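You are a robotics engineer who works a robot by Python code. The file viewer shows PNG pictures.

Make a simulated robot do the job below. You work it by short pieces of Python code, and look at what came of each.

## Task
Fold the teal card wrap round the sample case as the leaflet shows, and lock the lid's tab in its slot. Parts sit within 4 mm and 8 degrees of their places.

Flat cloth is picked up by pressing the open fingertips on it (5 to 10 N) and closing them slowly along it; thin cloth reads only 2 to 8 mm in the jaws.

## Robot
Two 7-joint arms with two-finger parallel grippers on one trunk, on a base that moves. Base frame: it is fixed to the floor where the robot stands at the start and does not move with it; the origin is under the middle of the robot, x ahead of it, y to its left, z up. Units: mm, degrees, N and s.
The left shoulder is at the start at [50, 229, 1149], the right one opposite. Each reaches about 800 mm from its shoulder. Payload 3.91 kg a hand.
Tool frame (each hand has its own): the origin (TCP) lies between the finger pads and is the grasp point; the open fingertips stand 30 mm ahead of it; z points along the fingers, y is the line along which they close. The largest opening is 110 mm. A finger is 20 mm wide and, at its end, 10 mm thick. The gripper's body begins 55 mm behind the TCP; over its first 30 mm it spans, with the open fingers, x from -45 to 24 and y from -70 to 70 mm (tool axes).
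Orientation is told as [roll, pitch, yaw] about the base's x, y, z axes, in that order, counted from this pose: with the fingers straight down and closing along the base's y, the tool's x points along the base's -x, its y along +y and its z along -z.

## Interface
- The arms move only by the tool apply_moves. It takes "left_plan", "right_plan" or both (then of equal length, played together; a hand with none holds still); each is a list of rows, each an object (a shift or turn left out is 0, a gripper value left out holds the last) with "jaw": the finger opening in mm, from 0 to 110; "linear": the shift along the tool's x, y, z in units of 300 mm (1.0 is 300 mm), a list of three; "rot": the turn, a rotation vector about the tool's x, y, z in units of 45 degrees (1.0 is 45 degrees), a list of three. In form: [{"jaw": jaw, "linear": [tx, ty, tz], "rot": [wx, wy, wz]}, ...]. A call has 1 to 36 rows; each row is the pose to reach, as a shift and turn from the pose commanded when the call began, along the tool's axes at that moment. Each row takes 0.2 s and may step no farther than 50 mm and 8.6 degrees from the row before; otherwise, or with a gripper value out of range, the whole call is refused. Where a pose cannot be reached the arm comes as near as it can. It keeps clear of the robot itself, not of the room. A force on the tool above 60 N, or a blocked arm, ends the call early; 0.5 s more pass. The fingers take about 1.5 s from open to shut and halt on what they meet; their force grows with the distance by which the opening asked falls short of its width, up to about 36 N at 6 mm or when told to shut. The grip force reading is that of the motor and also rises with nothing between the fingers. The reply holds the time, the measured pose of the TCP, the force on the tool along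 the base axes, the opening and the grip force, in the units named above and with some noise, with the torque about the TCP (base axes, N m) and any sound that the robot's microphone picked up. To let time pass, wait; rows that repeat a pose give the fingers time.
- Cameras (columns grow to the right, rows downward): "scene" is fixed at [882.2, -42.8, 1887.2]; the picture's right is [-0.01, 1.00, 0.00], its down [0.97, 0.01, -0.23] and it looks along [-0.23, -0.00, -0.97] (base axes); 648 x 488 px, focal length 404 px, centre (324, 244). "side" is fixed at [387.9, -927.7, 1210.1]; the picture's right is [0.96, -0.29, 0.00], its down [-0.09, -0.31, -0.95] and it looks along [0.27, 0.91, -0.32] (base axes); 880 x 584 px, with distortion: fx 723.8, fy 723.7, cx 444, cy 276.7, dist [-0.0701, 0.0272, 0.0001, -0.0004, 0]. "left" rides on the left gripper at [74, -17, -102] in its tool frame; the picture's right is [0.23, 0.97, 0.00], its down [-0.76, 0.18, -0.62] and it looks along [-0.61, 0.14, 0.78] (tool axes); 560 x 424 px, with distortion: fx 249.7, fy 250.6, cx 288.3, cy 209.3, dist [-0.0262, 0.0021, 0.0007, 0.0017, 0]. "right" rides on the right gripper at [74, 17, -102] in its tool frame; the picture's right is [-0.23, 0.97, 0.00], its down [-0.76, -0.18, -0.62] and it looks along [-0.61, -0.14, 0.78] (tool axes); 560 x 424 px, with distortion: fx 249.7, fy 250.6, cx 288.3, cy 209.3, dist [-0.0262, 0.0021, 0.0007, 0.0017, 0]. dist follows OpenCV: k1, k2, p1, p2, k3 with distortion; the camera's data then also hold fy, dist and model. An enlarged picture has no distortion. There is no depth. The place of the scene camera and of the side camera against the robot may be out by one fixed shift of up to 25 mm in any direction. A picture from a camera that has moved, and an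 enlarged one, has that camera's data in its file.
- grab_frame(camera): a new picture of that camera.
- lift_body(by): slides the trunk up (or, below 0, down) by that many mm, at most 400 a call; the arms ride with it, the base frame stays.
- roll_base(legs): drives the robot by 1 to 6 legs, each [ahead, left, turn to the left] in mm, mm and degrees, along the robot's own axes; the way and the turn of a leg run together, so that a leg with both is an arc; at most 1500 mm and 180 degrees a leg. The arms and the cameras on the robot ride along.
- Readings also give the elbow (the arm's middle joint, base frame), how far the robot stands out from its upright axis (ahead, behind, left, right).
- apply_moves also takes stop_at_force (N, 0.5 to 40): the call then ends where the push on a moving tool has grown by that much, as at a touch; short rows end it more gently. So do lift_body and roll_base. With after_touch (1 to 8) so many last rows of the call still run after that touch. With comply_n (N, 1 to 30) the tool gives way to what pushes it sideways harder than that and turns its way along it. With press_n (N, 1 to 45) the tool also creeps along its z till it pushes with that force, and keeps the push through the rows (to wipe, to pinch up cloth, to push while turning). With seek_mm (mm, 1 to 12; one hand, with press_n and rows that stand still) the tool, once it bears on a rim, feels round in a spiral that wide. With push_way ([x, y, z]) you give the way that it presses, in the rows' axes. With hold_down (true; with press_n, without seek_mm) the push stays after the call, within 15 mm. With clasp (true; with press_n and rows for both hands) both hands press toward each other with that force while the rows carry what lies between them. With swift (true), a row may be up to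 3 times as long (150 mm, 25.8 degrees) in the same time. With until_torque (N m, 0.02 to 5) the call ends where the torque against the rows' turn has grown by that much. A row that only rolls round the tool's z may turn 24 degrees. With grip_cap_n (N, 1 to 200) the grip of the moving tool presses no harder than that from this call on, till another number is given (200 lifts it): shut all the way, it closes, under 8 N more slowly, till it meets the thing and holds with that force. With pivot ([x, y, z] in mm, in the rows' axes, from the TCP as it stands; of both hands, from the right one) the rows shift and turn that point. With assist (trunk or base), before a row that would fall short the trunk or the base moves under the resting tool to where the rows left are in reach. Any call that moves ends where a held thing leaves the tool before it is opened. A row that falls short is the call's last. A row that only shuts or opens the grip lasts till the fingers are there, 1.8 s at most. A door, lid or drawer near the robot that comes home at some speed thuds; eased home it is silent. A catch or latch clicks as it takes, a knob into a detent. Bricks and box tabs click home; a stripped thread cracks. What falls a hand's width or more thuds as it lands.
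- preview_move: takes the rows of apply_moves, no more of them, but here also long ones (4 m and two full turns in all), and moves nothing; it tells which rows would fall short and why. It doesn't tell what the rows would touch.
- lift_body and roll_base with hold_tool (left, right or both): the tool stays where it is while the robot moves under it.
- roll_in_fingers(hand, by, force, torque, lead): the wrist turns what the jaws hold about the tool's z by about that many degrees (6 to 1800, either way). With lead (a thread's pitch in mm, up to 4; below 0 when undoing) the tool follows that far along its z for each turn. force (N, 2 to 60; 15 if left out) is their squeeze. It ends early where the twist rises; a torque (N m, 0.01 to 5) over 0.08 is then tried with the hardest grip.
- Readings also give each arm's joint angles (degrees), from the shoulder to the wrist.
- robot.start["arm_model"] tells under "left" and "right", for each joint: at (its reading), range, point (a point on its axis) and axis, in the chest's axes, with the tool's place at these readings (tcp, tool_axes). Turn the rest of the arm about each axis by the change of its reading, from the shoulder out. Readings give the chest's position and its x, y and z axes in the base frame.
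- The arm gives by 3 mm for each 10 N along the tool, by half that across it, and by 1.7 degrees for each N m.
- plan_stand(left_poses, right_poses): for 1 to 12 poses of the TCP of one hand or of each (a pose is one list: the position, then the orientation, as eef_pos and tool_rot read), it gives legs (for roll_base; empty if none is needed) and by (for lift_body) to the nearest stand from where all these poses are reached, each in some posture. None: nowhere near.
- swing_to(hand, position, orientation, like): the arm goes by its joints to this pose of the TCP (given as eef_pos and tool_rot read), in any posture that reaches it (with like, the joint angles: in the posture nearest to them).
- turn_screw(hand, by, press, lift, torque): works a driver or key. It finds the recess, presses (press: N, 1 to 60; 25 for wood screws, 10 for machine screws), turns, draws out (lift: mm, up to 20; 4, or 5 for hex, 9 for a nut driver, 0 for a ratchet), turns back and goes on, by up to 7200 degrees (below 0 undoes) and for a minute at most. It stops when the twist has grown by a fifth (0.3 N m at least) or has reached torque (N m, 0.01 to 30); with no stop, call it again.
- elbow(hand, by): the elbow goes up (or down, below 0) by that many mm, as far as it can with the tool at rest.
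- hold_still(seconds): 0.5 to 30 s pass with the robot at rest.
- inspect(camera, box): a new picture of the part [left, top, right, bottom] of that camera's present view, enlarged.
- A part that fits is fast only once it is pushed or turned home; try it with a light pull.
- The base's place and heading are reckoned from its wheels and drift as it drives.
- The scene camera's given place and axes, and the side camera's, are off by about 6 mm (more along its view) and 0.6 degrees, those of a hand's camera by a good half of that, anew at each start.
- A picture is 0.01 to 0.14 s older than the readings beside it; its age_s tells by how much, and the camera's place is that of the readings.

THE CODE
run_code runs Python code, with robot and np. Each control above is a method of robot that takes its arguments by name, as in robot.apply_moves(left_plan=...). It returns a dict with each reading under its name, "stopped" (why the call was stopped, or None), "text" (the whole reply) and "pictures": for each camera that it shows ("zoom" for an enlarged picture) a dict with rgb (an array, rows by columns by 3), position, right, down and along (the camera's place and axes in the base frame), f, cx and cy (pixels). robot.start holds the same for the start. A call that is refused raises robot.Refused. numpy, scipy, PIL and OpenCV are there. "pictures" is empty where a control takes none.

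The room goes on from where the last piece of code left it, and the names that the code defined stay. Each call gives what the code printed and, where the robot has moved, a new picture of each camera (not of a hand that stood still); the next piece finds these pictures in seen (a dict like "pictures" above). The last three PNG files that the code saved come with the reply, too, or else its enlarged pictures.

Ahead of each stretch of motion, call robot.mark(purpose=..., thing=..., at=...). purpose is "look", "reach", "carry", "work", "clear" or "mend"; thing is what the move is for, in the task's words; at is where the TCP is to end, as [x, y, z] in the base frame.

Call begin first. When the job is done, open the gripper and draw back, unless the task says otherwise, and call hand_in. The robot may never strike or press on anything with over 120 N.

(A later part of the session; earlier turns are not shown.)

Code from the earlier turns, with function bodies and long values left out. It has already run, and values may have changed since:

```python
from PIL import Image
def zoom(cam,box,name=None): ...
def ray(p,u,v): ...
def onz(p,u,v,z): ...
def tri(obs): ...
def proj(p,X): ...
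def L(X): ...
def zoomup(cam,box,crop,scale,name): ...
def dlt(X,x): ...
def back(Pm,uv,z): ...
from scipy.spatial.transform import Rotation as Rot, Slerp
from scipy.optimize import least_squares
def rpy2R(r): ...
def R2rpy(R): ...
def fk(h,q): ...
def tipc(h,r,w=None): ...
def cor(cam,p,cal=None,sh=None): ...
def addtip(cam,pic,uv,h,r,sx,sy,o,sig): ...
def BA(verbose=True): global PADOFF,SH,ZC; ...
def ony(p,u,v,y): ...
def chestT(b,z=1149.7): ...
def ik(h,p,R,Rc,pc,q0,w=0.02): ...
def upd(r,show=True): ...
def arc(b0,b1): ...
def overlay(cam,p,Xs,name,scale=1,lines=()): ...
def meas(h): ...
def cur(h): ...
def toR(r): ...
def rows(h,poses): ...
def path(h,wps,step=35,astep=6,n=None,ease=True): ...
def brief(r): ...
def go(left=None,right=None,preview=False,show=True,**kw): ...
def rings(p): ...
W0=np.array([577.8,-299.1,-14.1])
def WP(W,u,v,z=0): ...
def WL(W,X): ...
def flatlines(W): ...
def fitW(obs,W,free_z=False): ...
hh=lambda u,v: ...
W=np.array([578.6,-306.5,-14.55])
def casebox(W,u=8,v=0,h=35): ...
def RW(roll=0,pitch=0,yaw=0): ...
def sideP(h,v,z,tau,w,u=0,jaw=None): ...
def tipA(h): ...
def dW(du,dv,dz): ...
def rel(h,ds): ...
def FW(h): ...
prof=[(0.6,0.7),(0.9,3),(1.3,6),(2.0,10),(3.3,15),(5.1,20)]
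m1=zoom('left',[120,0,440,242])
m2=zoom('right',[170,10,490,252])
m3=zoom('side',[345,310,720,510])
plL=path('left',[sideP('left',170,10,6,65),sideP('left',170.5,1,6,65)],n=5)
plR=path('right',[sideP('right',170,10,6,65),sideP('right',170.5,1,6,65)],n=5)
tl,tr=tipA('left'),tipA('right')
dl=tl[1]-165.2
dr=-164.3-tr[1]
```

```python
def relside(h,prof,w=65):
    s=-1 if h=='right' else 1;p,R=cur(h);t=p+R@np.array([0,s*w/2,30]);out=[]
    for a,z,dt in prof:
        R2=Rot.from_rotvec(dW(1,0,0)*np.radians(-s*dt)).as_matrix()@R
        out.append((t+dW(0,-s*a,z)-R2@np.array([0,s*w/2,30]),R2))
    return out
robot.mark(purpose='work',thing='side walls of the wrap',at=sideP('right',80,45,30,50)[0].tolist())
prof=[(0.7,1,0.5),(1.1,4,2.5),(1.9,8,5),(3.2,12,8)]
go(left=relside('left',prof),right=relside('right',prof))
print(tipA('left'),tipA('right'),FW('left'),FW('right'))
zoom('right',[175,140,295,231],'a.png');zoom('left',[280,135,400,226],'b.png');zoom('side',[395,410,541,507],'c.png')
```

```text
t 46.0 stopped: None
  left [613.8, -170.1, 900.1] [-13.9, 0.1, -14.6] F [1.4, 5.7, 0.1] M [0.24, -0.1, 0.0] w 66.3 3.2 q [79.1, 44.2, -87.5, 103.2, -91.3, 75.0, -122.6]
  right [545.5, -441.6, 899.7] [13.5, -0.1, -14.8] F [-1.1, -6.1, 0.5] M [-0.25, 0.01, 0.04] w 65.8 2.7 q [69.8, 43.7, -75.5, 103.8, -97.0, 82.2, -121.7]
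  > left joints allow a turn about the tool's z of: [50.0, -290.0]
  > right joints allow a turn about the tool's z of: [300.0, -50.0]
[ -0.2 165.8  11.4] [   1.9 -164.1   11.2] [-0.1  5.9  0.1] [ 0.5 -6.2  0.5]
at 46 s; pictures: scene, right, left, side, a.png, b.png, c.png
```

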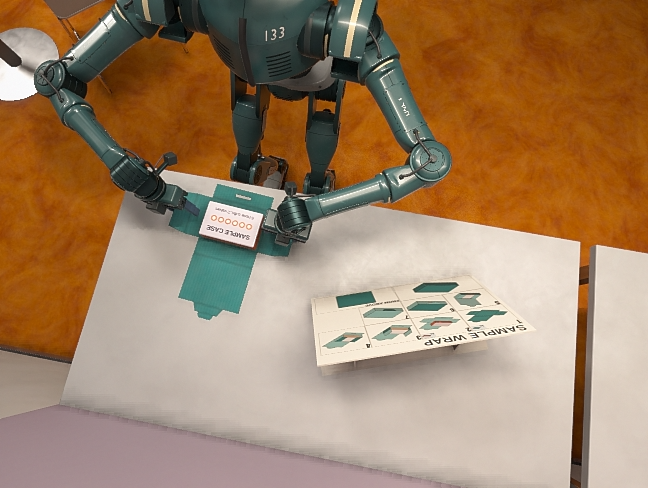

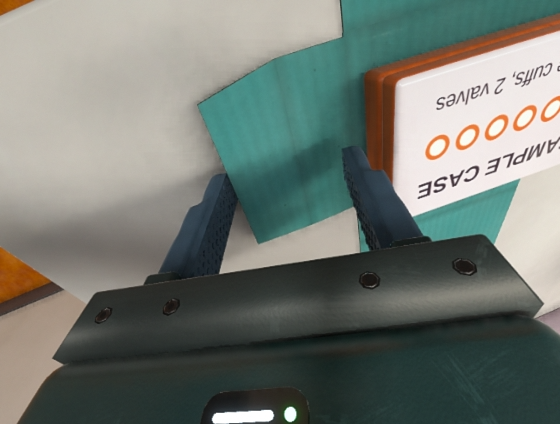

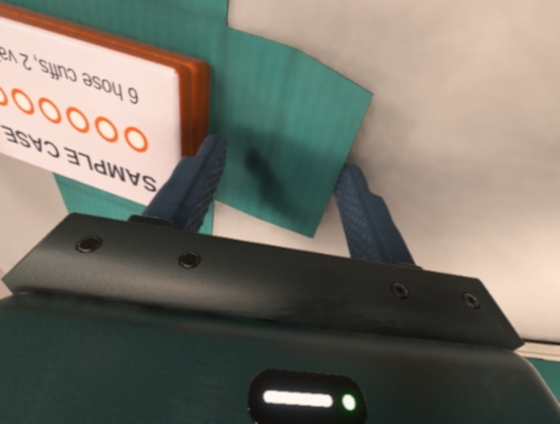

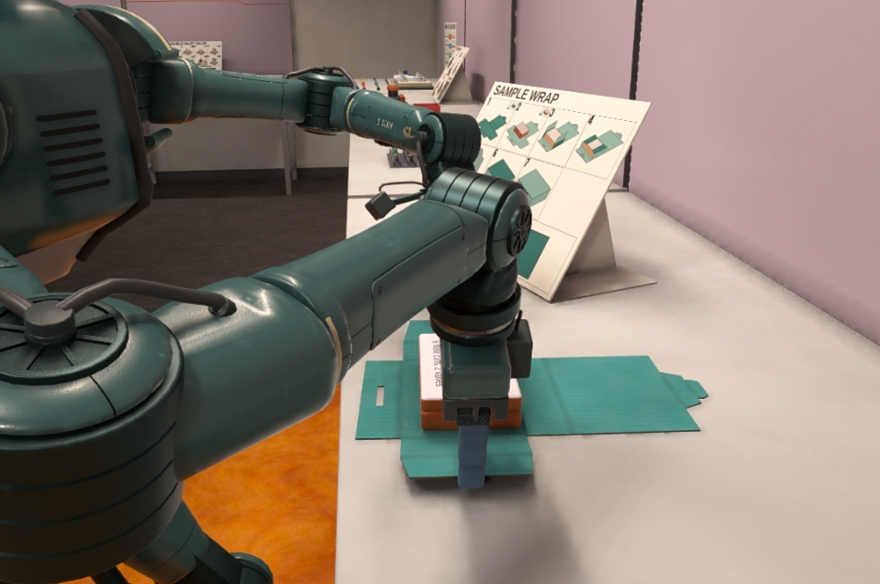

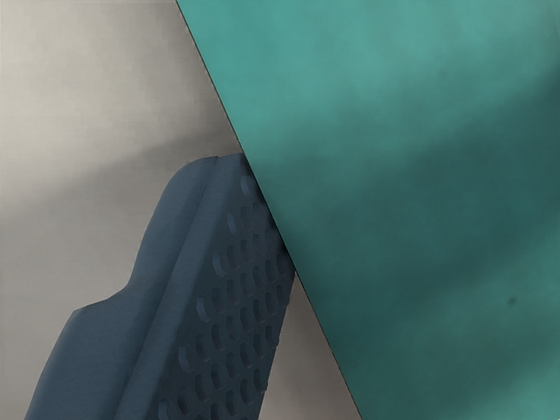

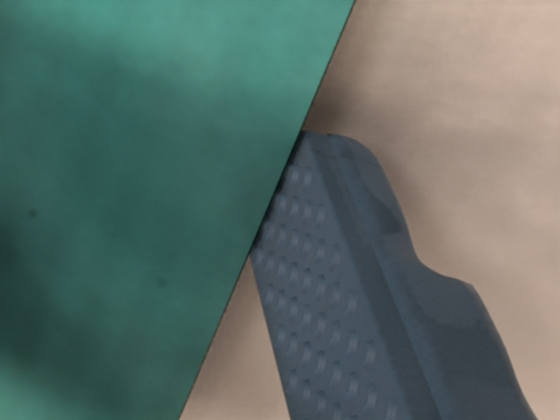

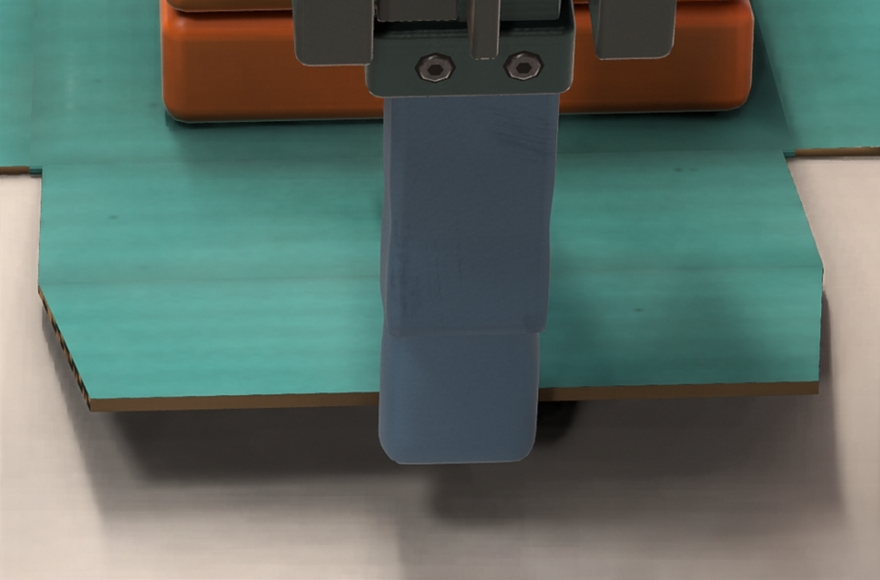

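```python
prof=[(1.0,3,2.5),(2.4,6.7,6),(5.7,14.7,11),(10.2,22.7,16),(15.7,30.7,20),(23,35,21),(31,37,21),(40,38,21)]
go(left=relside('left',prof),right=relside('right',prof))
print(tipA('left'),tipA('right'),FW('left'),FW('right'))
zoom('scene',[170,165,310,270],'b.png');zoom('side',[350,290,600,480],'c.png')
```

```text
t 48.0 stopped: None
  left [607.3, -196.2, 943.8] [-35.2, 0.3, -14.6] F [1.7, 0.8, -0.6] M [-0.01, -0.02, 0.02] w 65.4 0.1 q [74.1, 49.3, -78.3, 104.2, -77.4, 64.6, -131.5]
  right [551.0, -413.8, 945.6] [34.8, 0.0, -14.5] F [-0.1, -1.5, 0.8] M [-0.08, -0.01, 0.01] w 65.2 0.4 q [64.9, 47.9, -66.2, 105.1, -83.7, 70.8, -129.0]
  > left joints allow a turn about the tool's z of: [40.0, -340.0]
  > right joints allow a turn about the tool's z of: [300.0, -40.0]
[ -0.1 123.4  48.8] [   0.3 -120.4   50.8] [ 1.4  1.2 -0.6] [ 0.3 -1.5  0.8]
at 48 s; pictures: scene, right, left, side, b.png, c.png
```

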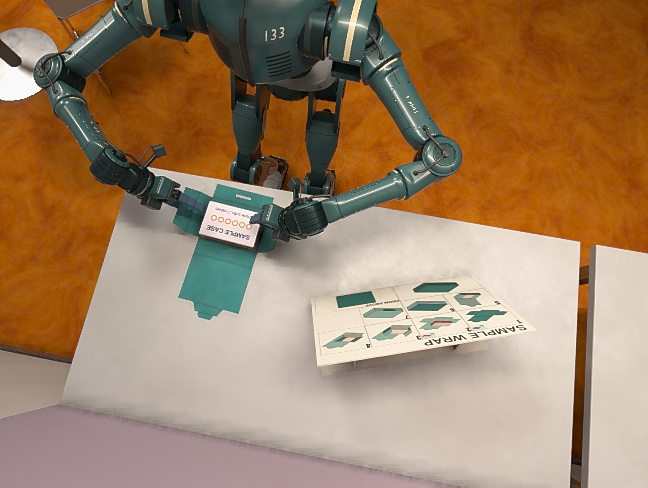

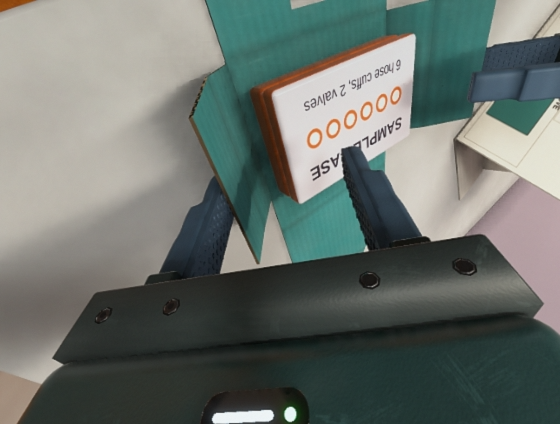

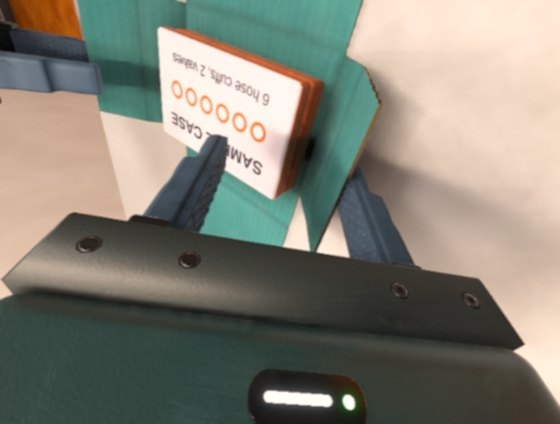

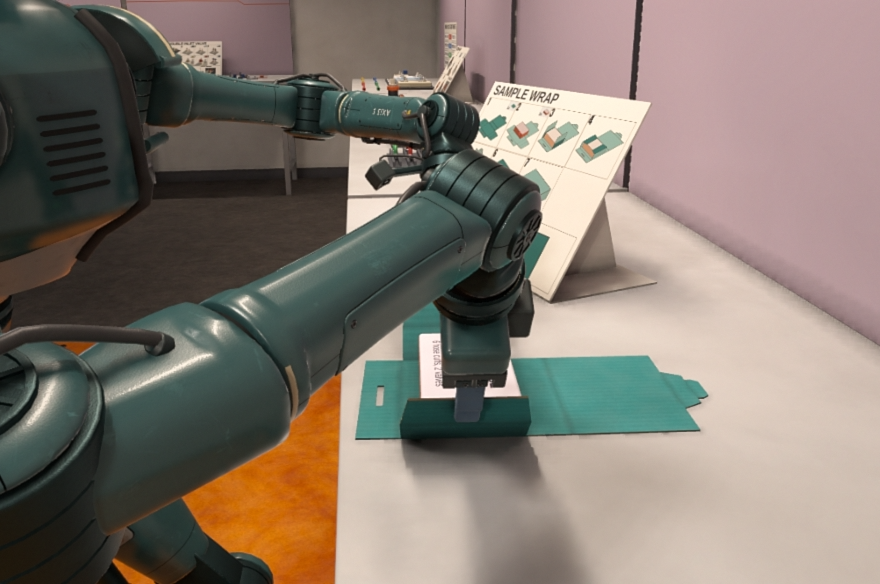

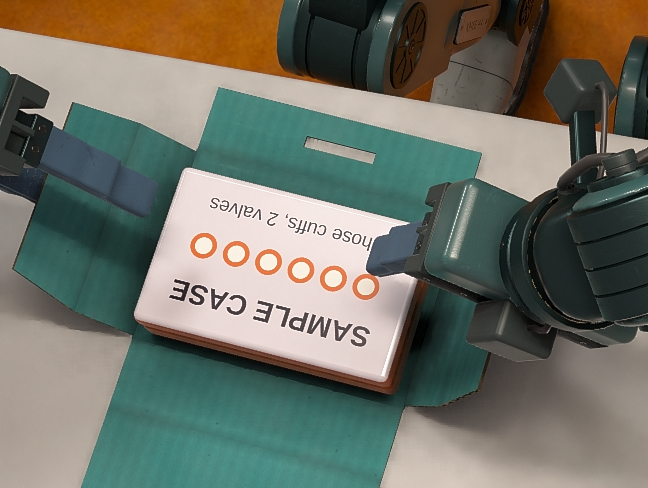

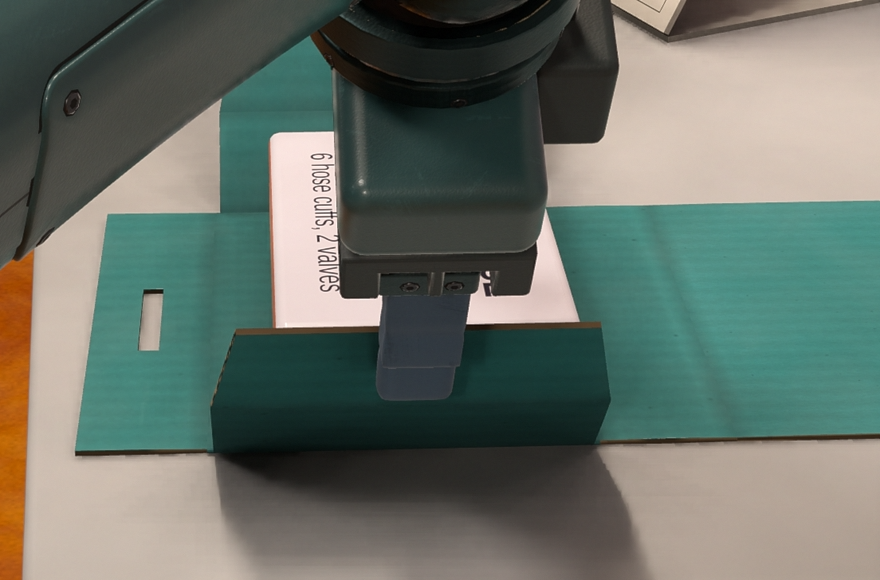

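```python
def ctip(h,w):
    s=-1 if h=='right' else 1;p,R=cur(h);return WL(W,p+R@np.array([0,s*w/2,30]))
CMD={'left':None,'right':None}
prof=[(113,55,58),(104,59,51),(95,61.5,44),(86,62.5,38),(77,62,32),(69,61,32),(62,58,32),(57,54,32),(54,50,32),(52.5,47,32)]
go(left=[sideP('left',v+0.7,z,35,w,jaw=w) for v,z,w in prof],right=[sideP('right',v-0.3,z,35,w,jaw=w) for v,z,w in prof])
print(tipA('left'),tipA('right'),FW('left'),FW('right'))
zoom('scene',[170,165,310,270],'b.png');zoom('side',[350,290,600,480],'c.png')
```

```text
t 50.4 stopped: None
  left [593.5, -250.6, 934.1] [-35.2, -0.3, -14.4] F [1.4, 2.7, 2.6] M [0.09, -0.04, -0.03] w 32.2 0.2 q [75.3, 41.2, -81.7, 103.1, -82.3, 60.7, -124.3]
  right [562.9, -363.8, 933.0] [34.8, 0.0, -14.5] F [-1.2, -3.1, 3.0] M [-0.14, 0.04, 0.03] w 32.4 0.9 q [65.3, 39.9, -68.8, 103.5, -88.9, 69.0, -122.9]
  > left joints allow a turn about the tool's z of: [40.0, -300.0]
  > right joints allow a turn about the tool's z of: [290.0, -40.0]
[ 0.6 53.7 48.7] [ -0.8 -55.6  47.5] [0.7 3.  2.6] [-0.4 -3.3  3. ]
at 50 s; pictures: scene, right, left, side, b.png, c.png
```

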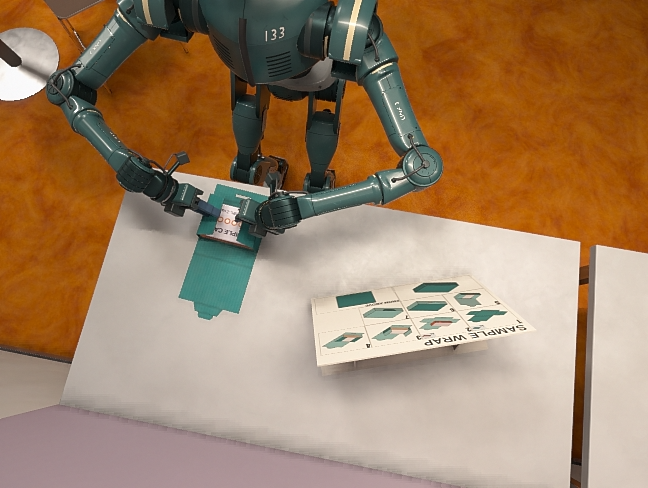

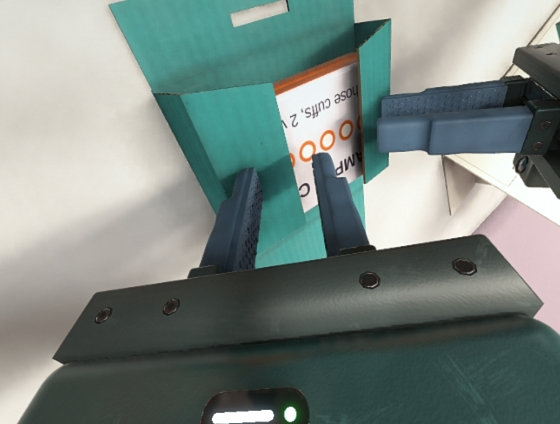

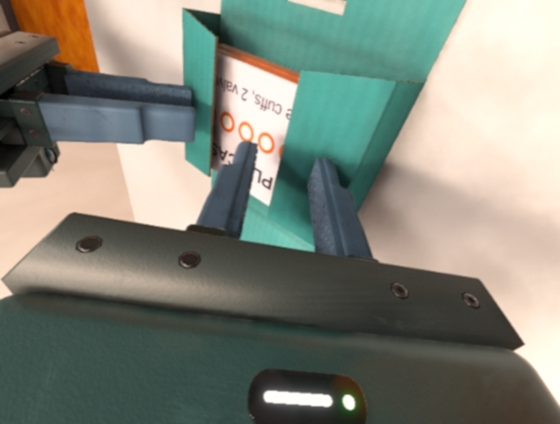

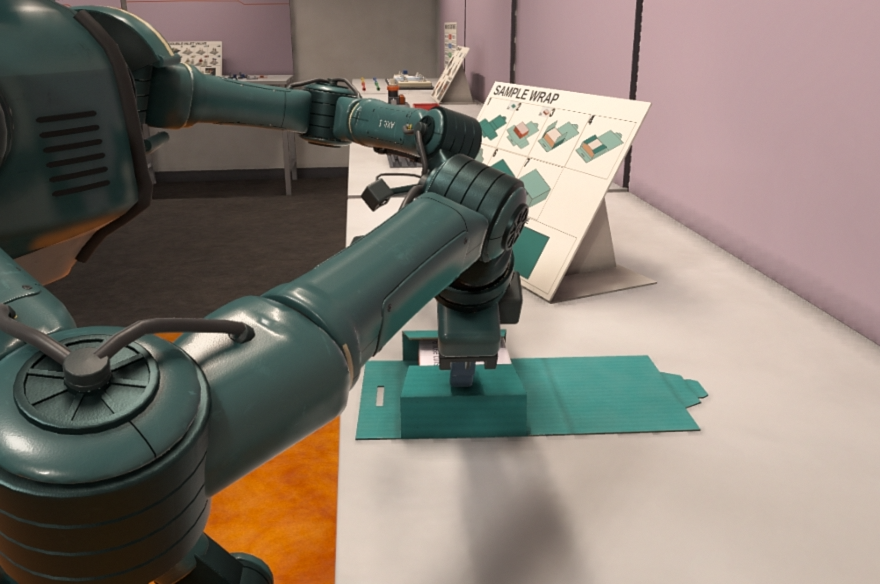

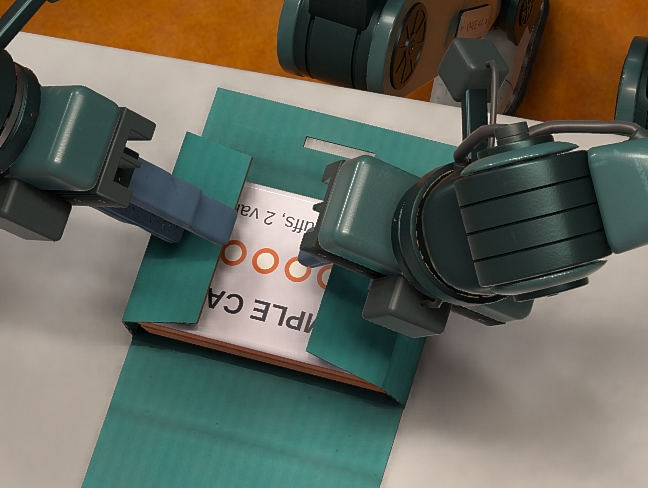

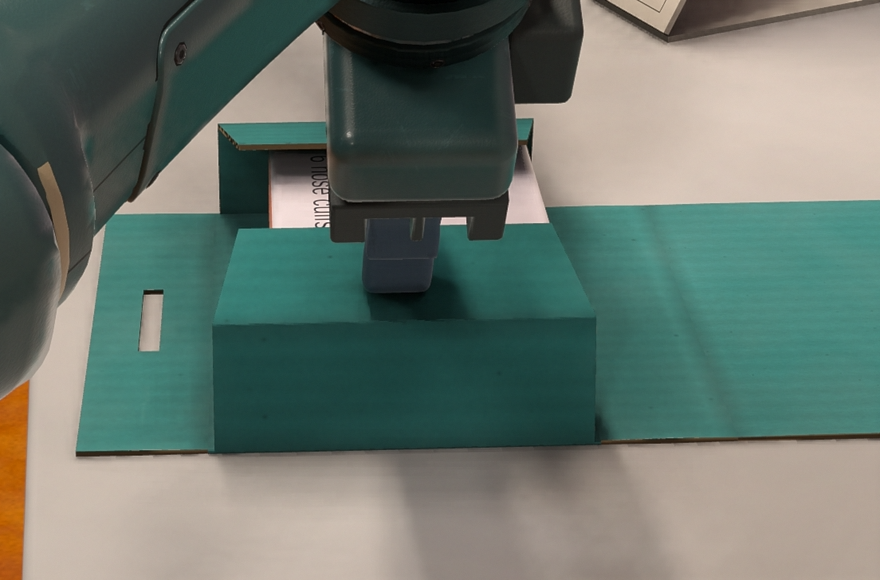

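```python
_cor=cor
DR=dict(W=W.copy(),dz=1.2)
def cor(cam,p,cal=None,sh=None):
    q=_cor(cam,p,cal,sh)
    if cam in('scene','side'):
        Rz=Rot.from_euler('z',DR['W'][2]-W0[2],degrees=True).as_matrix()
        q['position']=Rz@(q['position']-np.r_[W0[:2],0])+np.r_[DR['W'][:2],DR['dz']]
        for k in('right','down','along'): q[k]=Rz@q[k]
    return q
A=dict(sL=98,dL=72,sR=98,dR=72,f=0,b=0,l=0,t=0,g=0,du=0,dv=0,dy=0,dz=0)
def model(A,Wx=None):
    Wx=W if Wx is None else Wx
    c=WP(Wx,A['du'],A['dv']);Wx=[c[0],c[1],Wx[2]+A['dy']];M={}
    def chain(start,segs,angs):
        p=np.array([start,-0.8+A['dz']]);a=0;out=[p]
        for l,b in zip(segs,angs): a+=np.radians(b);p=p+l*np.array([np.cos(a),np.sin(a)]);out.append(p)
        return out
    for S_,s in(('L',1),('R',-1)):
        c=chain(82.2,[40,44.4],[A['s'+S_],A['d'+S_]])
        for F_,f in(('F',-1),('B',1)):
            M['base'+F_+S_]=WP(Wx,f*58.2,s*c[0][0],c[0][1]);M['top'+F_+S_]=WP(Wx,f*57.8,s*c[1][0],c[1][1]);M['dust'+F_+S_]=WP(Wx,f*49.8,s*c[2][0],c[2][1])
        c=chain(59,[17.7,6.8,16.4],[A['f'],0,0])
        for n,i,w in(('fh',0,81.7),('slotlo',1,21.3),('slothi',2,21.3),('front',3,81.7)): M[n+S_]=WP(Wx,-c[i][0],s*w,c[i][1])
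        c=chain(59,[43.3,121.4,20.5,6.2,7.2],[A['b'],A['l'],A['t'],A['g'],0])
        for n,i,w in(('bh',0,81.6),('lidh',1,81.6),('lid',2,81.6),('tabh',2,39.6),('tab',3,29.8),('neck',3,20),('ear',4,20),('tip',5,15)): M[n+S_]=WP(Wx,c[i][0],s*w,c[i][1])
    return M
def mlines(A):
    M=model(A);L_=[]
    for s in'LR':
        L_+=[[M[k+s] for k in('baseF','topF','dustF','dustB','topB','baseB')],[M['topF'+s],M['topB'+s]],[M['fh'+s],M['front'+s]],[M['slotlo'+s],M['slothi'+s]],[M[k+s] for k in('bh','lidh','lid','tabh','tab','neck','ear','tip')]]
    return L_+[[M[k+'L'],M[k+'R']] for k in('front','slotlo','slothi','lidh','tabh','neck','tip')]
def fitA(obs,keys,w=0.02):
    x0=np.array([A[k] for k in keys],float)
    def f(x):
        M=model({**A,**dict(zip(keys,x))});return np.concatenate([proj(p,M[n])[0]-np.array(uv) for p,n,uv in obs]+[(x-x0)*w])
    s=least_squares(f,x0);A.update(zip(keys,s.x));print({k:round(float(A[k]),1) for k in keys},'res',s.fun[:2*len(obs)])
cr=cor('right',seen['right']);cl=cor('left',seen['left']);m3=zoom('side',[350,290,600,480]);cs_=cor('side',m3)
fitA([(cr,'frontR',(109,4)),(cr,'baseFR',(152,93)),(cr,'topFR',(179,94.5)),(cr,'dustFR',(273,83)),(cr,'dustBR',(304,212)),(cr,'topFL',(391,19)),(cr,'dustFL',(359,49)),(cr,'dustBL',(364,183)),
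(cl,'baseFL',(425,82)),(cl,'topFL',(397,81.5)),(cl,'dustFL',(301,70.5)),(cl,'topFR',(183,9)),(cl,'dustFR',(216,40)),
(cs_,'frontR',(76,453)),(cs_,'topFR',(215,326)),(cs_,'topBR',(595,319)),(cs_,'dustFR',(239,231)),(cs_,'dustBR',(552,225)),(cs_,'baseBR',(596,442)),(cs_,'topFL',(220,126)),(cs_,'dustFL',(239,148))],['sL','dL','sR','dR','du','dv','dy','dz'])
overlay('side',m3,[],'a.png',1,mlines(A))
```

```text
{'sL': 100.9, 'dL': 65.0, 'sR': 100.8, 'dR': 67.1, 'du': 0.9, 'dv': -0.2, 'dy': -0.2, 'dz': 0.3} res [-1.2  1.5 -0.   0.8  1.8  0.3 -2.6 -0.   1.  10.6 -2.5  0.9 -2.   0.6 -0.1  1.7  2.7 -0.2  0.8 -1.3  3.  -1.7  2.7 -3.   3.4 -4.3  0.1  0.8 -1.8
 -1.8  1.  -2.7  1.   0.5 -0.   0.6  0.3  0.9 -0.1 -0.4  1.8 -1.7]
at 50 s; pictures: a.png
```

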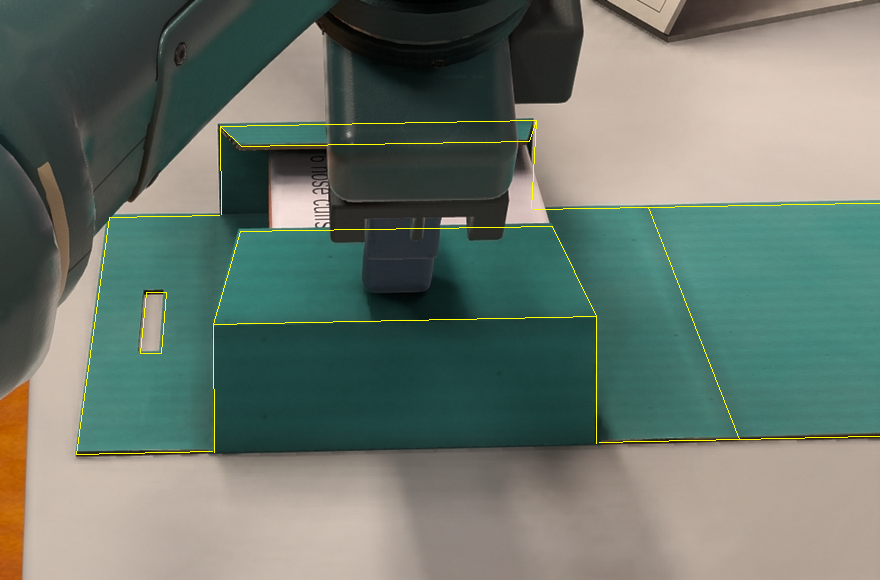

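```python
robot.mark(purpose='work',thing='dust flaps of the wrap',at=sideP('right',70,42,35,32)[0].tolist())
prof=[(54,44),(58,42.3),(64,42),(70,41.3)]
go(left=[sideP('left',v+0.7,z-0.5,35,32) for v,z in prof],right=[sideP('right',v-0.3,z,35,32) for v,z in prof])
print(tipA('left'),tipA('right'),FW('left'),FW('right'))
n1=zoom('side',[350,290,600,480],'a.png');nr=robot.grab_frame(camera='right')['pictures']['right'];Image.fromarray(nr['rgb']).save('b.png')
robot.mark(purpose='clear',thing='dust flaps of the wrap',at=sideP('right',85,75,35,32)[0].tolist())
prof=[(71,46),(75,55),(80,66),(85,75)]
go(left=[sideP('left',v+0.7,z,35,32) for v,z in prof],right=[sideP('right',v-0.3,z,35,32) for v,z in prof])
n2=zoom('side',[350,290,600,480],'c.png')
```

```text
t 51.6 stopped: None
  left [595.8, -234.3, 929.0] [-35.5, -0.3, -14.6] F [0.2, 0.8, 5.7] M [0.03, -0.01, -0.06] w 32.1 0.0 q [74.2, 43.7, -81.1, 103.4, -81.2, 60.7, -127.2]
  right [560.8, -378.3, 929.6] [35.2, -0.1, -14.3] F [-0.6, -0.3, 6.5] M [-0.04, -0.02, 0.06] w 31.2 0.1 q [64.2, 42.4, -68.1, 103.9, -87.7, 68.4, -125.5]
  > left joints allow a turn about the tool's z of: [40.0, -340.0]
  > right joints allow a turn about the tool's z of: [300.0, -40.0]
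[-1.3 69.9 43.7] [  0.8 -69.4  44.5] [-0.   0.8  5.7] [-0.5 -0.4  6.5]
t 52.9 stopped: None
  left [599.4, -219.3, 961.7] [-35.4, -0.2, -14.6] F [-0.3, 0.1, 0.9] M [0.03, 0.01, -0.04] w 32.5 0.1 q [76.8, 46.3, -78.7, 104.9, -78.0, 64.5, -127.1]
  right [555.5, -393.2, 959.4] [35.2, 0.1, -14.5] F [0.2, 0.2, 0.0] M [0.03, -0.03, -0.01] w 31.7 0.2 q [66.7, 44.7, -65.8, 105.2, -84.3, 71.9, -125.2]
  > left joints allow a turn about the tool's z of: [40.0, -340.0]
  > right joints allow a turn about the tool's z of: [300.0, -40.0]
at 53 s; pictures: scene, right, left, side, a.png, b.png, c.png
```

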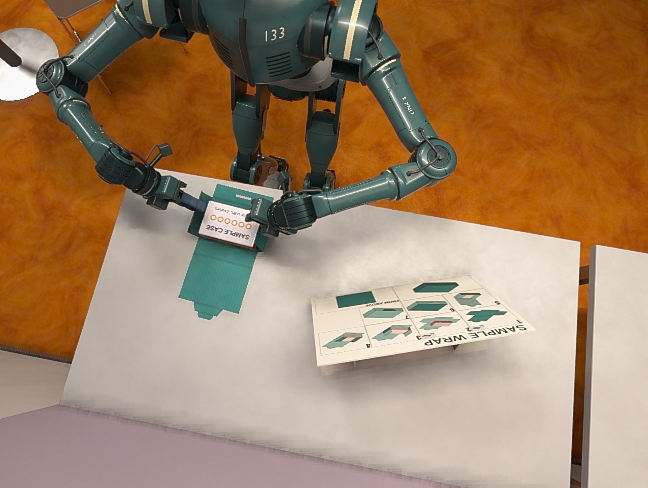

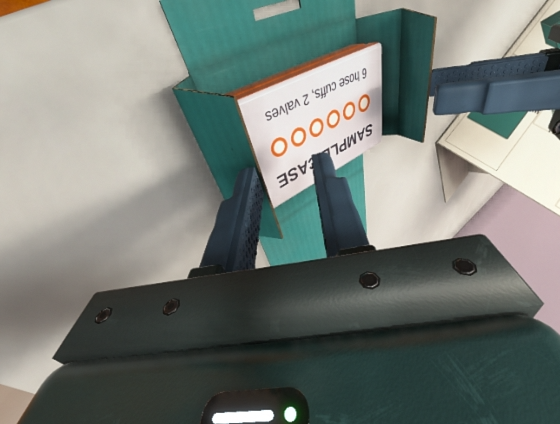

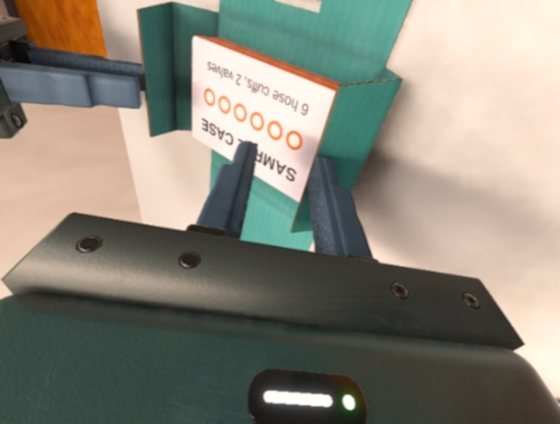

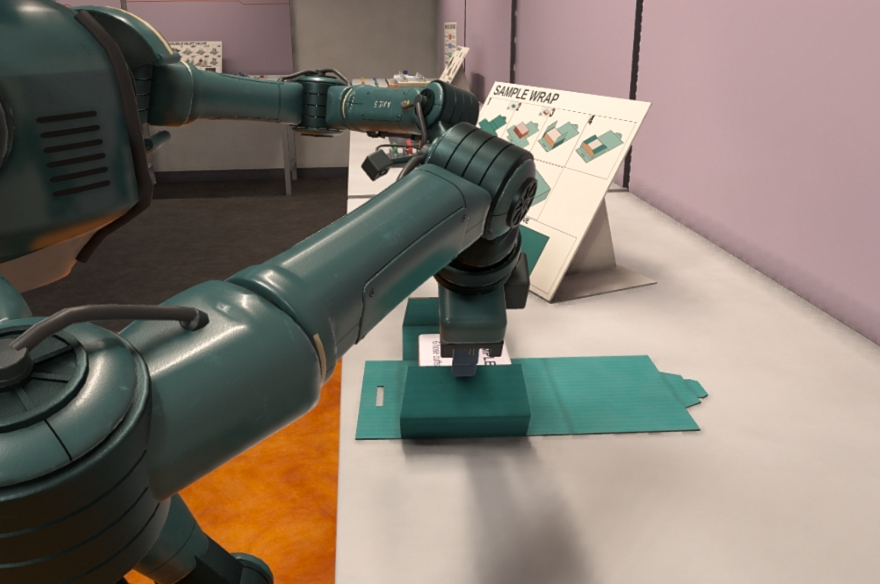

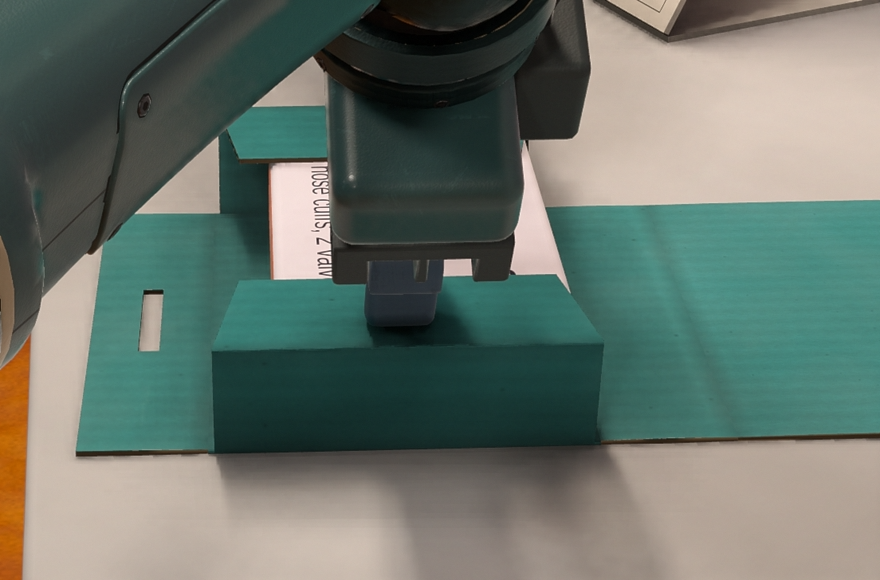

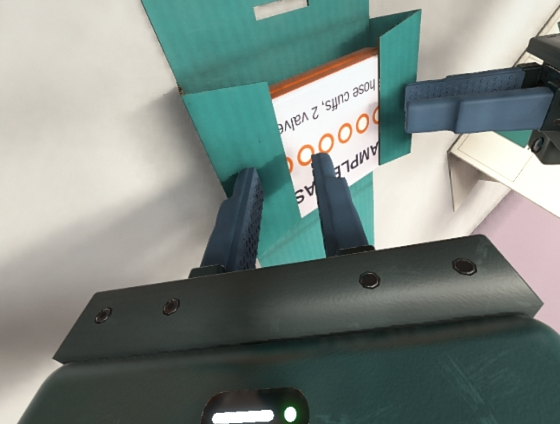

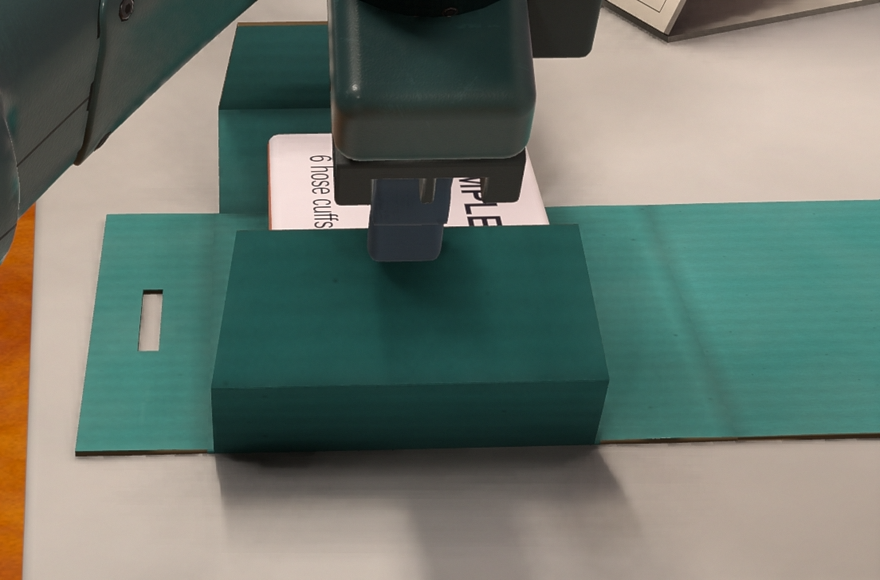

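```python
cs_=cor('side',n1);cr=cor('right',nr)
fitA([(cs_,'topFR',(213,352)),(cs_,'topBR',(603,344)),(cs_,'dustFR',(240,282)),(cs_,'dustBR',(557,276)),(cs_,'dustFL',(239,161)),(cr,'dustFR',(267,82)),(cr,'topFL',(420,9)),(cr,'dustFL',(379,36)),(cr,'topBL',(410,152))],['sL','dL','sR','dR'])
cs_=cor('side',n2);cr=cor('right',seen['right']);cl=cor('left',seen['left'])
fitA([(cs_,'topFR',(211,388)),(cs_,'topBR',(608,379)),(cs_,'dustFR',(236,231)),(cs_,'dustBR',(579,225)),(cs_,'dustFL',(238,24)),(cs_,'topFL',(219,108)),(cr,'dustFR',(234,95)),(cr,'topFL',(402,9)),(cr,'dustFL',(436,17)),(cl,'dustFL',(338,86)),(cl,'dustFR',(138,9))],['sL','dL','sR','dR'])
M=model(A);print(WL(W,M['dustFL']),WL(W,M['dustFR']),WL(W,M['topFR']),tipA('left'),tipA('right'))
zoom('right',[350,0,510,160],'a.png');zoom('left',[70,0,230,160],'b.png')
```

```text
{'sL': 74.2, 'dL': 107.8, 'sR': 77.6, 'dR': 103.0} res [-0.7 -0.5  1.1 -0.7  0.3 -0.3  0.3 -0.6  2.7 -0.4 -2.6 -0.8  0.4 -0.3 -0.6  0.7 -0.3 -0.4]
{'sL': 59.8, 'dL': 54.1, 'sR': 58.9, 'dR': 55.5} res [ 0.9 -1.   1.8 -0.6  1.6  0.8 -0.8  0.3  2.4 -0.1  2.2 -0.2 -0.4  1.3 -0.1 -0.9 -0.8  0.7 -0.9  3.   0.5  1.5]
[-48.6  84.3  74.6] [-49.2 -84.5  74.1] [ -57.2 -102.9   33.7] [-1.7 85.5 76.2] [ -0.6 -85.4  74.1]
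at 53 s; pictures: a.png, b.png
```

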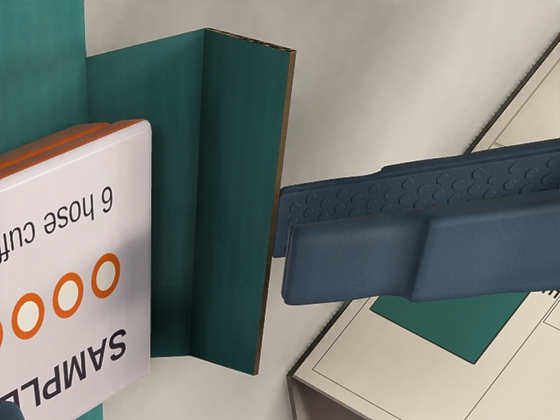

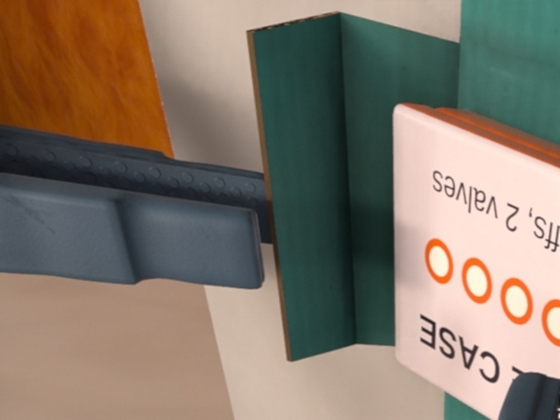

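```python
from scipy.spatial import cKDTree
def boxpts(lo,hi,d=6):
    ax=[np.linspace(a,b,max(2,int((b-a)/d)+1)) for a,b in zip(lo,hi)];G=np.stack(np.meshgrid(*ax,indexing='ij'),-1).reshape(-1,3)
    return G[(np.isclose(G,lo)|np.isclose(G,hi)).any(1)]
def handpts(h,p,R,w):
    cy=17 if h=='right' else -17;Q=[]
    for s in(-1,1):
        for t,z0,z1 in((10,5,30),(15,-42,5),(17,-62,-42)):
            y=sorted([s*w/2,s*(w/2+t)]);Q.append(boxpts([-10,y[0],z0],[10,y[1],z1],4))
    Q+=[boxpts([-24,-60,-103],[24,60,-55]),boxpts([-45,-18,-97],[-24,18,-62]),boxpts([60,cy-18,-135],[100,cy+22,-97]),boxpts([30,cy/2-10,-135],[70,cy/2+10,-112])]
    th=np.linspace(0,6.283,24);Q.append(np.array([[r*np.cos(t),r*np.sin(t),z] for z,r in[(z,36 if z>-160 else 45) for z in range(-230,-100,10)] for t in th]))
    return np.vstack(Q)@R.T+p
def clear2(Lp,Rp,wl,wr): return cKDTree(handpts('left',Lp[0],toR(Lp[1]),wl)).query(handpts('right',Rp[0],toR(Rp[1]),wr))[0].min()
Lprof=[(94,71,33,46,-3),(103,67,31,60,-10),(107,64,29,74,-20),(108,62,27,88,-30),(106,61,25,102,-38),(99,61.5,24,102,-40),(92,62.5,24,102,-40),(84,62,23,102,-40),(76,60.5,22,102,-40),(67,57,20,102,-40),(60,52,17,102,-40),(56,48,12,102,-40),(53.2,44.3,7,102,-40),(51.8,41.8,3,102,-40),(51,40.3,0,102,-40)]
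Rprof=[(97,70),(110,58),(116,45),(114,34),(106,30),(97,32.5),(89,34),(82,35),(78,35),(77.5,35),(77.5,35),(77.5,35),(78.5,35),(81,35),(83,35)]
plL=[sideP('left',v,z,t,w,u=u,jaw=w) for v,z,t,w,u in Lprof]
plR=[sideP('right',v,z,min(40,35+i),32,u=min(15,4*i)) for i,(v,z) in enumerate(Rprof)]
print([round(clear2(a,b,a[2],32)) for a,b in zip(plL,plR)])
go(left=plL,right=plR,preview=True);
```

```text
[110, 121, 121, 114, 99, 85, 73, 59, 50, 41, 37, 35, 30, 25, 21]
every row is in reach
at 53 s; pictures: scene, side
```

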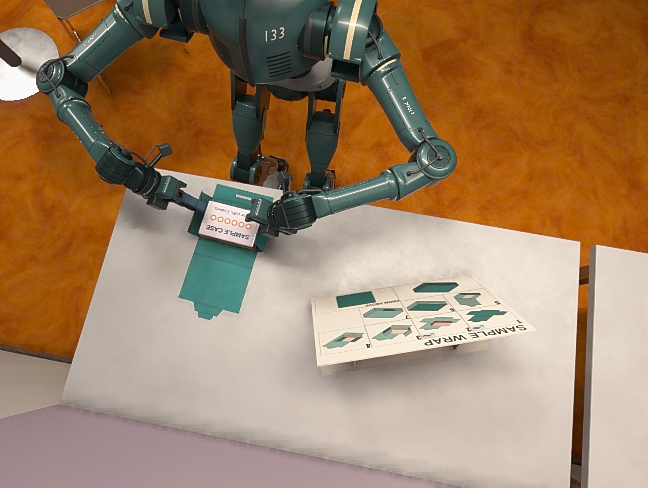

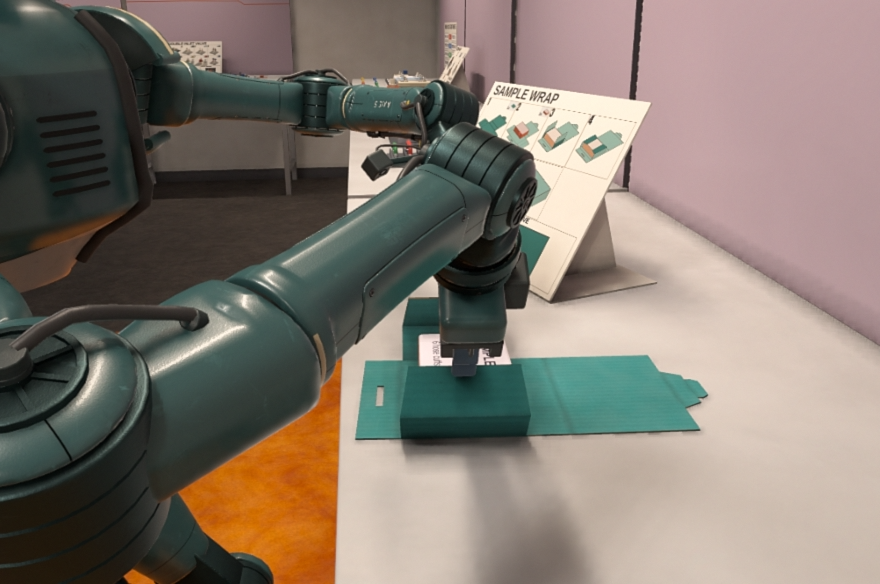

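```python
robot.mark(purpose='reach',thing='dust flaps of the wrap',at=sideP('left',108,61,25,102,u=-38)[0].tolist())
Lp=[(94,72,33,46,0),(103,68,31,60,-3),(109,65,29,74,-14),(111,63,27,88,-28),(110,61,25,102,-38)]
plL=[sideP('left',v,z,t,w,u=u,jaw=w) for v,z,t,w,u in Lp]
plR=[sideP('right',97,73,36,32),sideP('right',110,71,38,32,u=3,jaw=18),sideP('right',124,66,40,32,u=8,jaw=4),sideP('right',134,58,40,32,u=13,jaw=0),sideP('right',119,62,40,-20,u=15,jaw=0)]
go(left=plL,right=plR)
n2=zoom('side',[350,290,600,480]);overlay('side',n2,[],'a.png',1,mlines(A))
```

```text
t 54.3 stopped: None
  left [560.1, -223.6, 962.1] [-25.2, -0.1, -14.6] F [-0.7, 0.3, 0.1] M [0.02, 0.01, -0.02] w 101.9 0.1 q [81.5, 43.4, -82.4, 112.8, -85.5, 70.5, -113.0]
  right [556.2, -451.7, 929.4] [40.3, -0.2, -14.4] F [-0.2, -0.4, 1.0] M [-0.02, 0.0, 0.0] w 0.1 27.0 q [60.1, 52.0, -63.4, 100.1, -77.1, 67.9, -141.3]
  > left joints allow a turn about the tool's z of: [60.0, -320.0]
  > right joints allow a turn about the tool's z of: [320.0, -30.0]
at 54 s; pictures: scene, right, left, side, a.png
```

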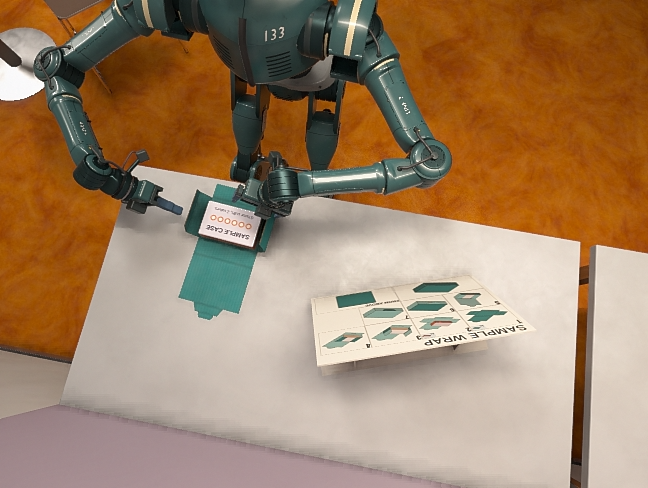

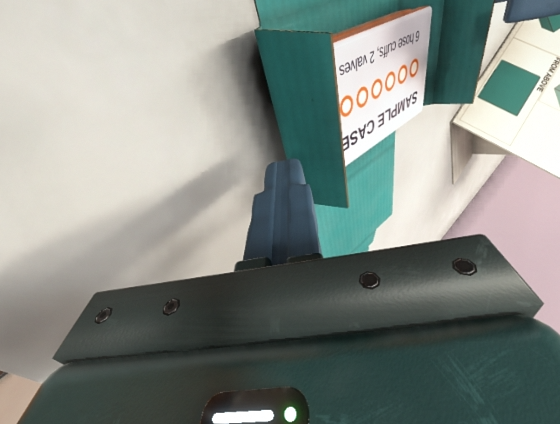

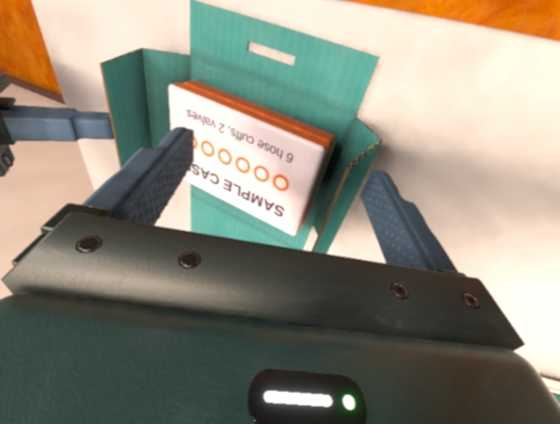

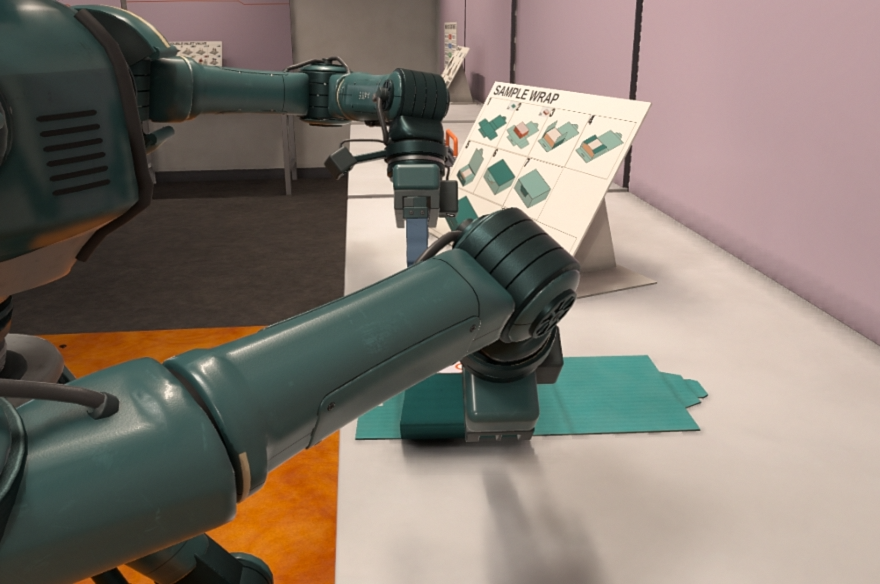

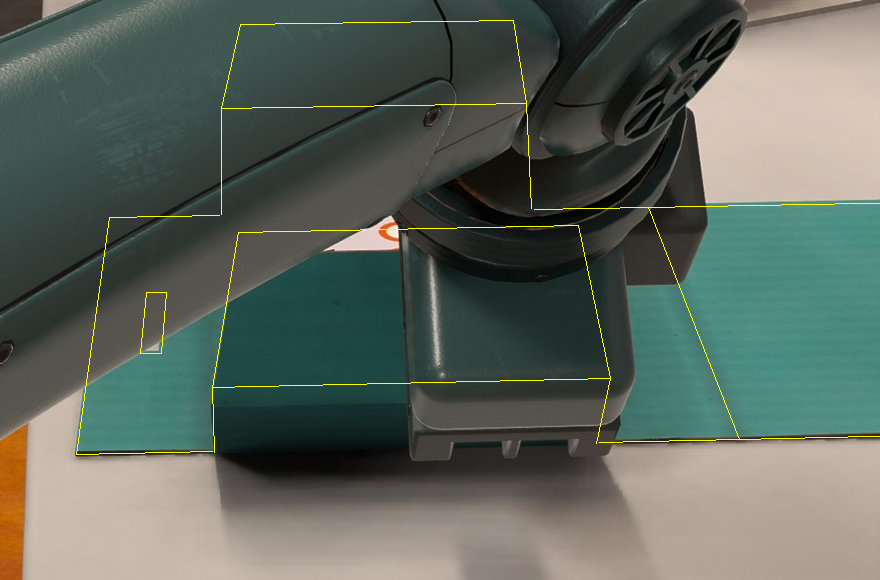

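```python
cr=cor('right',seen['right']);cl=cor('left',seen['left'])
fitA([(cr,'topFR',(254,29)),(cr,'dustFR',(331,33.5)),(cr,'dustBR',(347,207)),(cr,'topBL',(474,103)),(cl,'topFR',(142,48.5)),(cl,'dustFR',(101,63)),(cl,'topFL',(375,130)),(cl,'dustFL',(383,143)),(cl,'frontL',(378.5,56))],['sL','dL','sR','dR'])
M=model(A);print([WL(W,M[k]) for k in('topFL','dustFL','topFR','dustFR')])
```

```text
{'sL': 50.7, 'dL': 36.6, 'sR': 51.1, 'dR': 50.1} res [  1.6   1.6  -1.    1.2   0.3   0.6 -41.8   1.5   0.5   0.4   1.2   1.8   6.1  12.4 -15.2  36.6   0.4   4. ]
[array([-56.5, 107.5,  30.4]), array([-48.5, 109.5,  74.8]), array([ -57.2, -107.3,   30.6]), array([-49.2, -98.6,  74.2])]
at 54 s; pictures: none, as the robot has not moved
```

```python
A.update(dL=51)
robot.mark(purpose='work',thing='dust flaps of the wrap',at=sideP('left',51,40,0,102,u=-40)[0].tolist())
Lp=[(108,61,25),(106,61,25),(103,61,25),(94,62.3,24),(85,62,23),(76,60.5,22),(67,57,20),(60,52.5,17),(56,48.5,12),(53.2,45,7),(51.8,42.5,3),(51,41,0)]
Rp=[(117,46),(113,32),(106,25.5),(99,29),(92,32),(85,33),(79,33),(78,33),(78,33),(79.5,33),(82,33),(83.5,33)]
plL=[sideP('left',v+.3,z,t,102,u=-40) for v,z,t in Lp];plR=[sideP('right',v,z,40,-20,u=15) for v,z in Rp]
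print([round(clear2(a,b,102,0)) for a,b in zip(plL,plR)])
go(left=plL,right=plR);print(tipA('left'),FW('left'),FW('right'))
zoom('scene',[170,165,310,270],'b.png')
```

```text
[143, 137, 127, 111, 96, 81, 65, 58, 52, 45, 42, 38]
t 57.0 stopped: None
  left [539.2, -294.9, 924.4] [-0.4, -0.2, -14.6] F [1.2, 0.3, 2.3] M [0.0, -0.01, 0.02] w 101.9 0.2 q [88.4, 15.8, -94.2, 98.6, -92.4, 85.2, -97.5]
  right [565.8, -417.9, 900.1] [40.1, -0.2, -14.3] F [-0.9, 0.1, -0.3] M [-0.01, 0.01, -0.01] w 0.1 26.4 q [58.3, 46.7, -65.8, 99.0, -82.1, 64.3, -138.5]
  > left joints allow a turn about the tool's z of: [70.0, -270.0]
  > right joints allow a turn about the tool's z of: [310.0, -30.0]
[-40.9  52.1  42.4] [1.1 0.6 2.3] [-0.9 -0.1 -0.3]
at 57 s; pictures: scene, right, left, side, b.png
```

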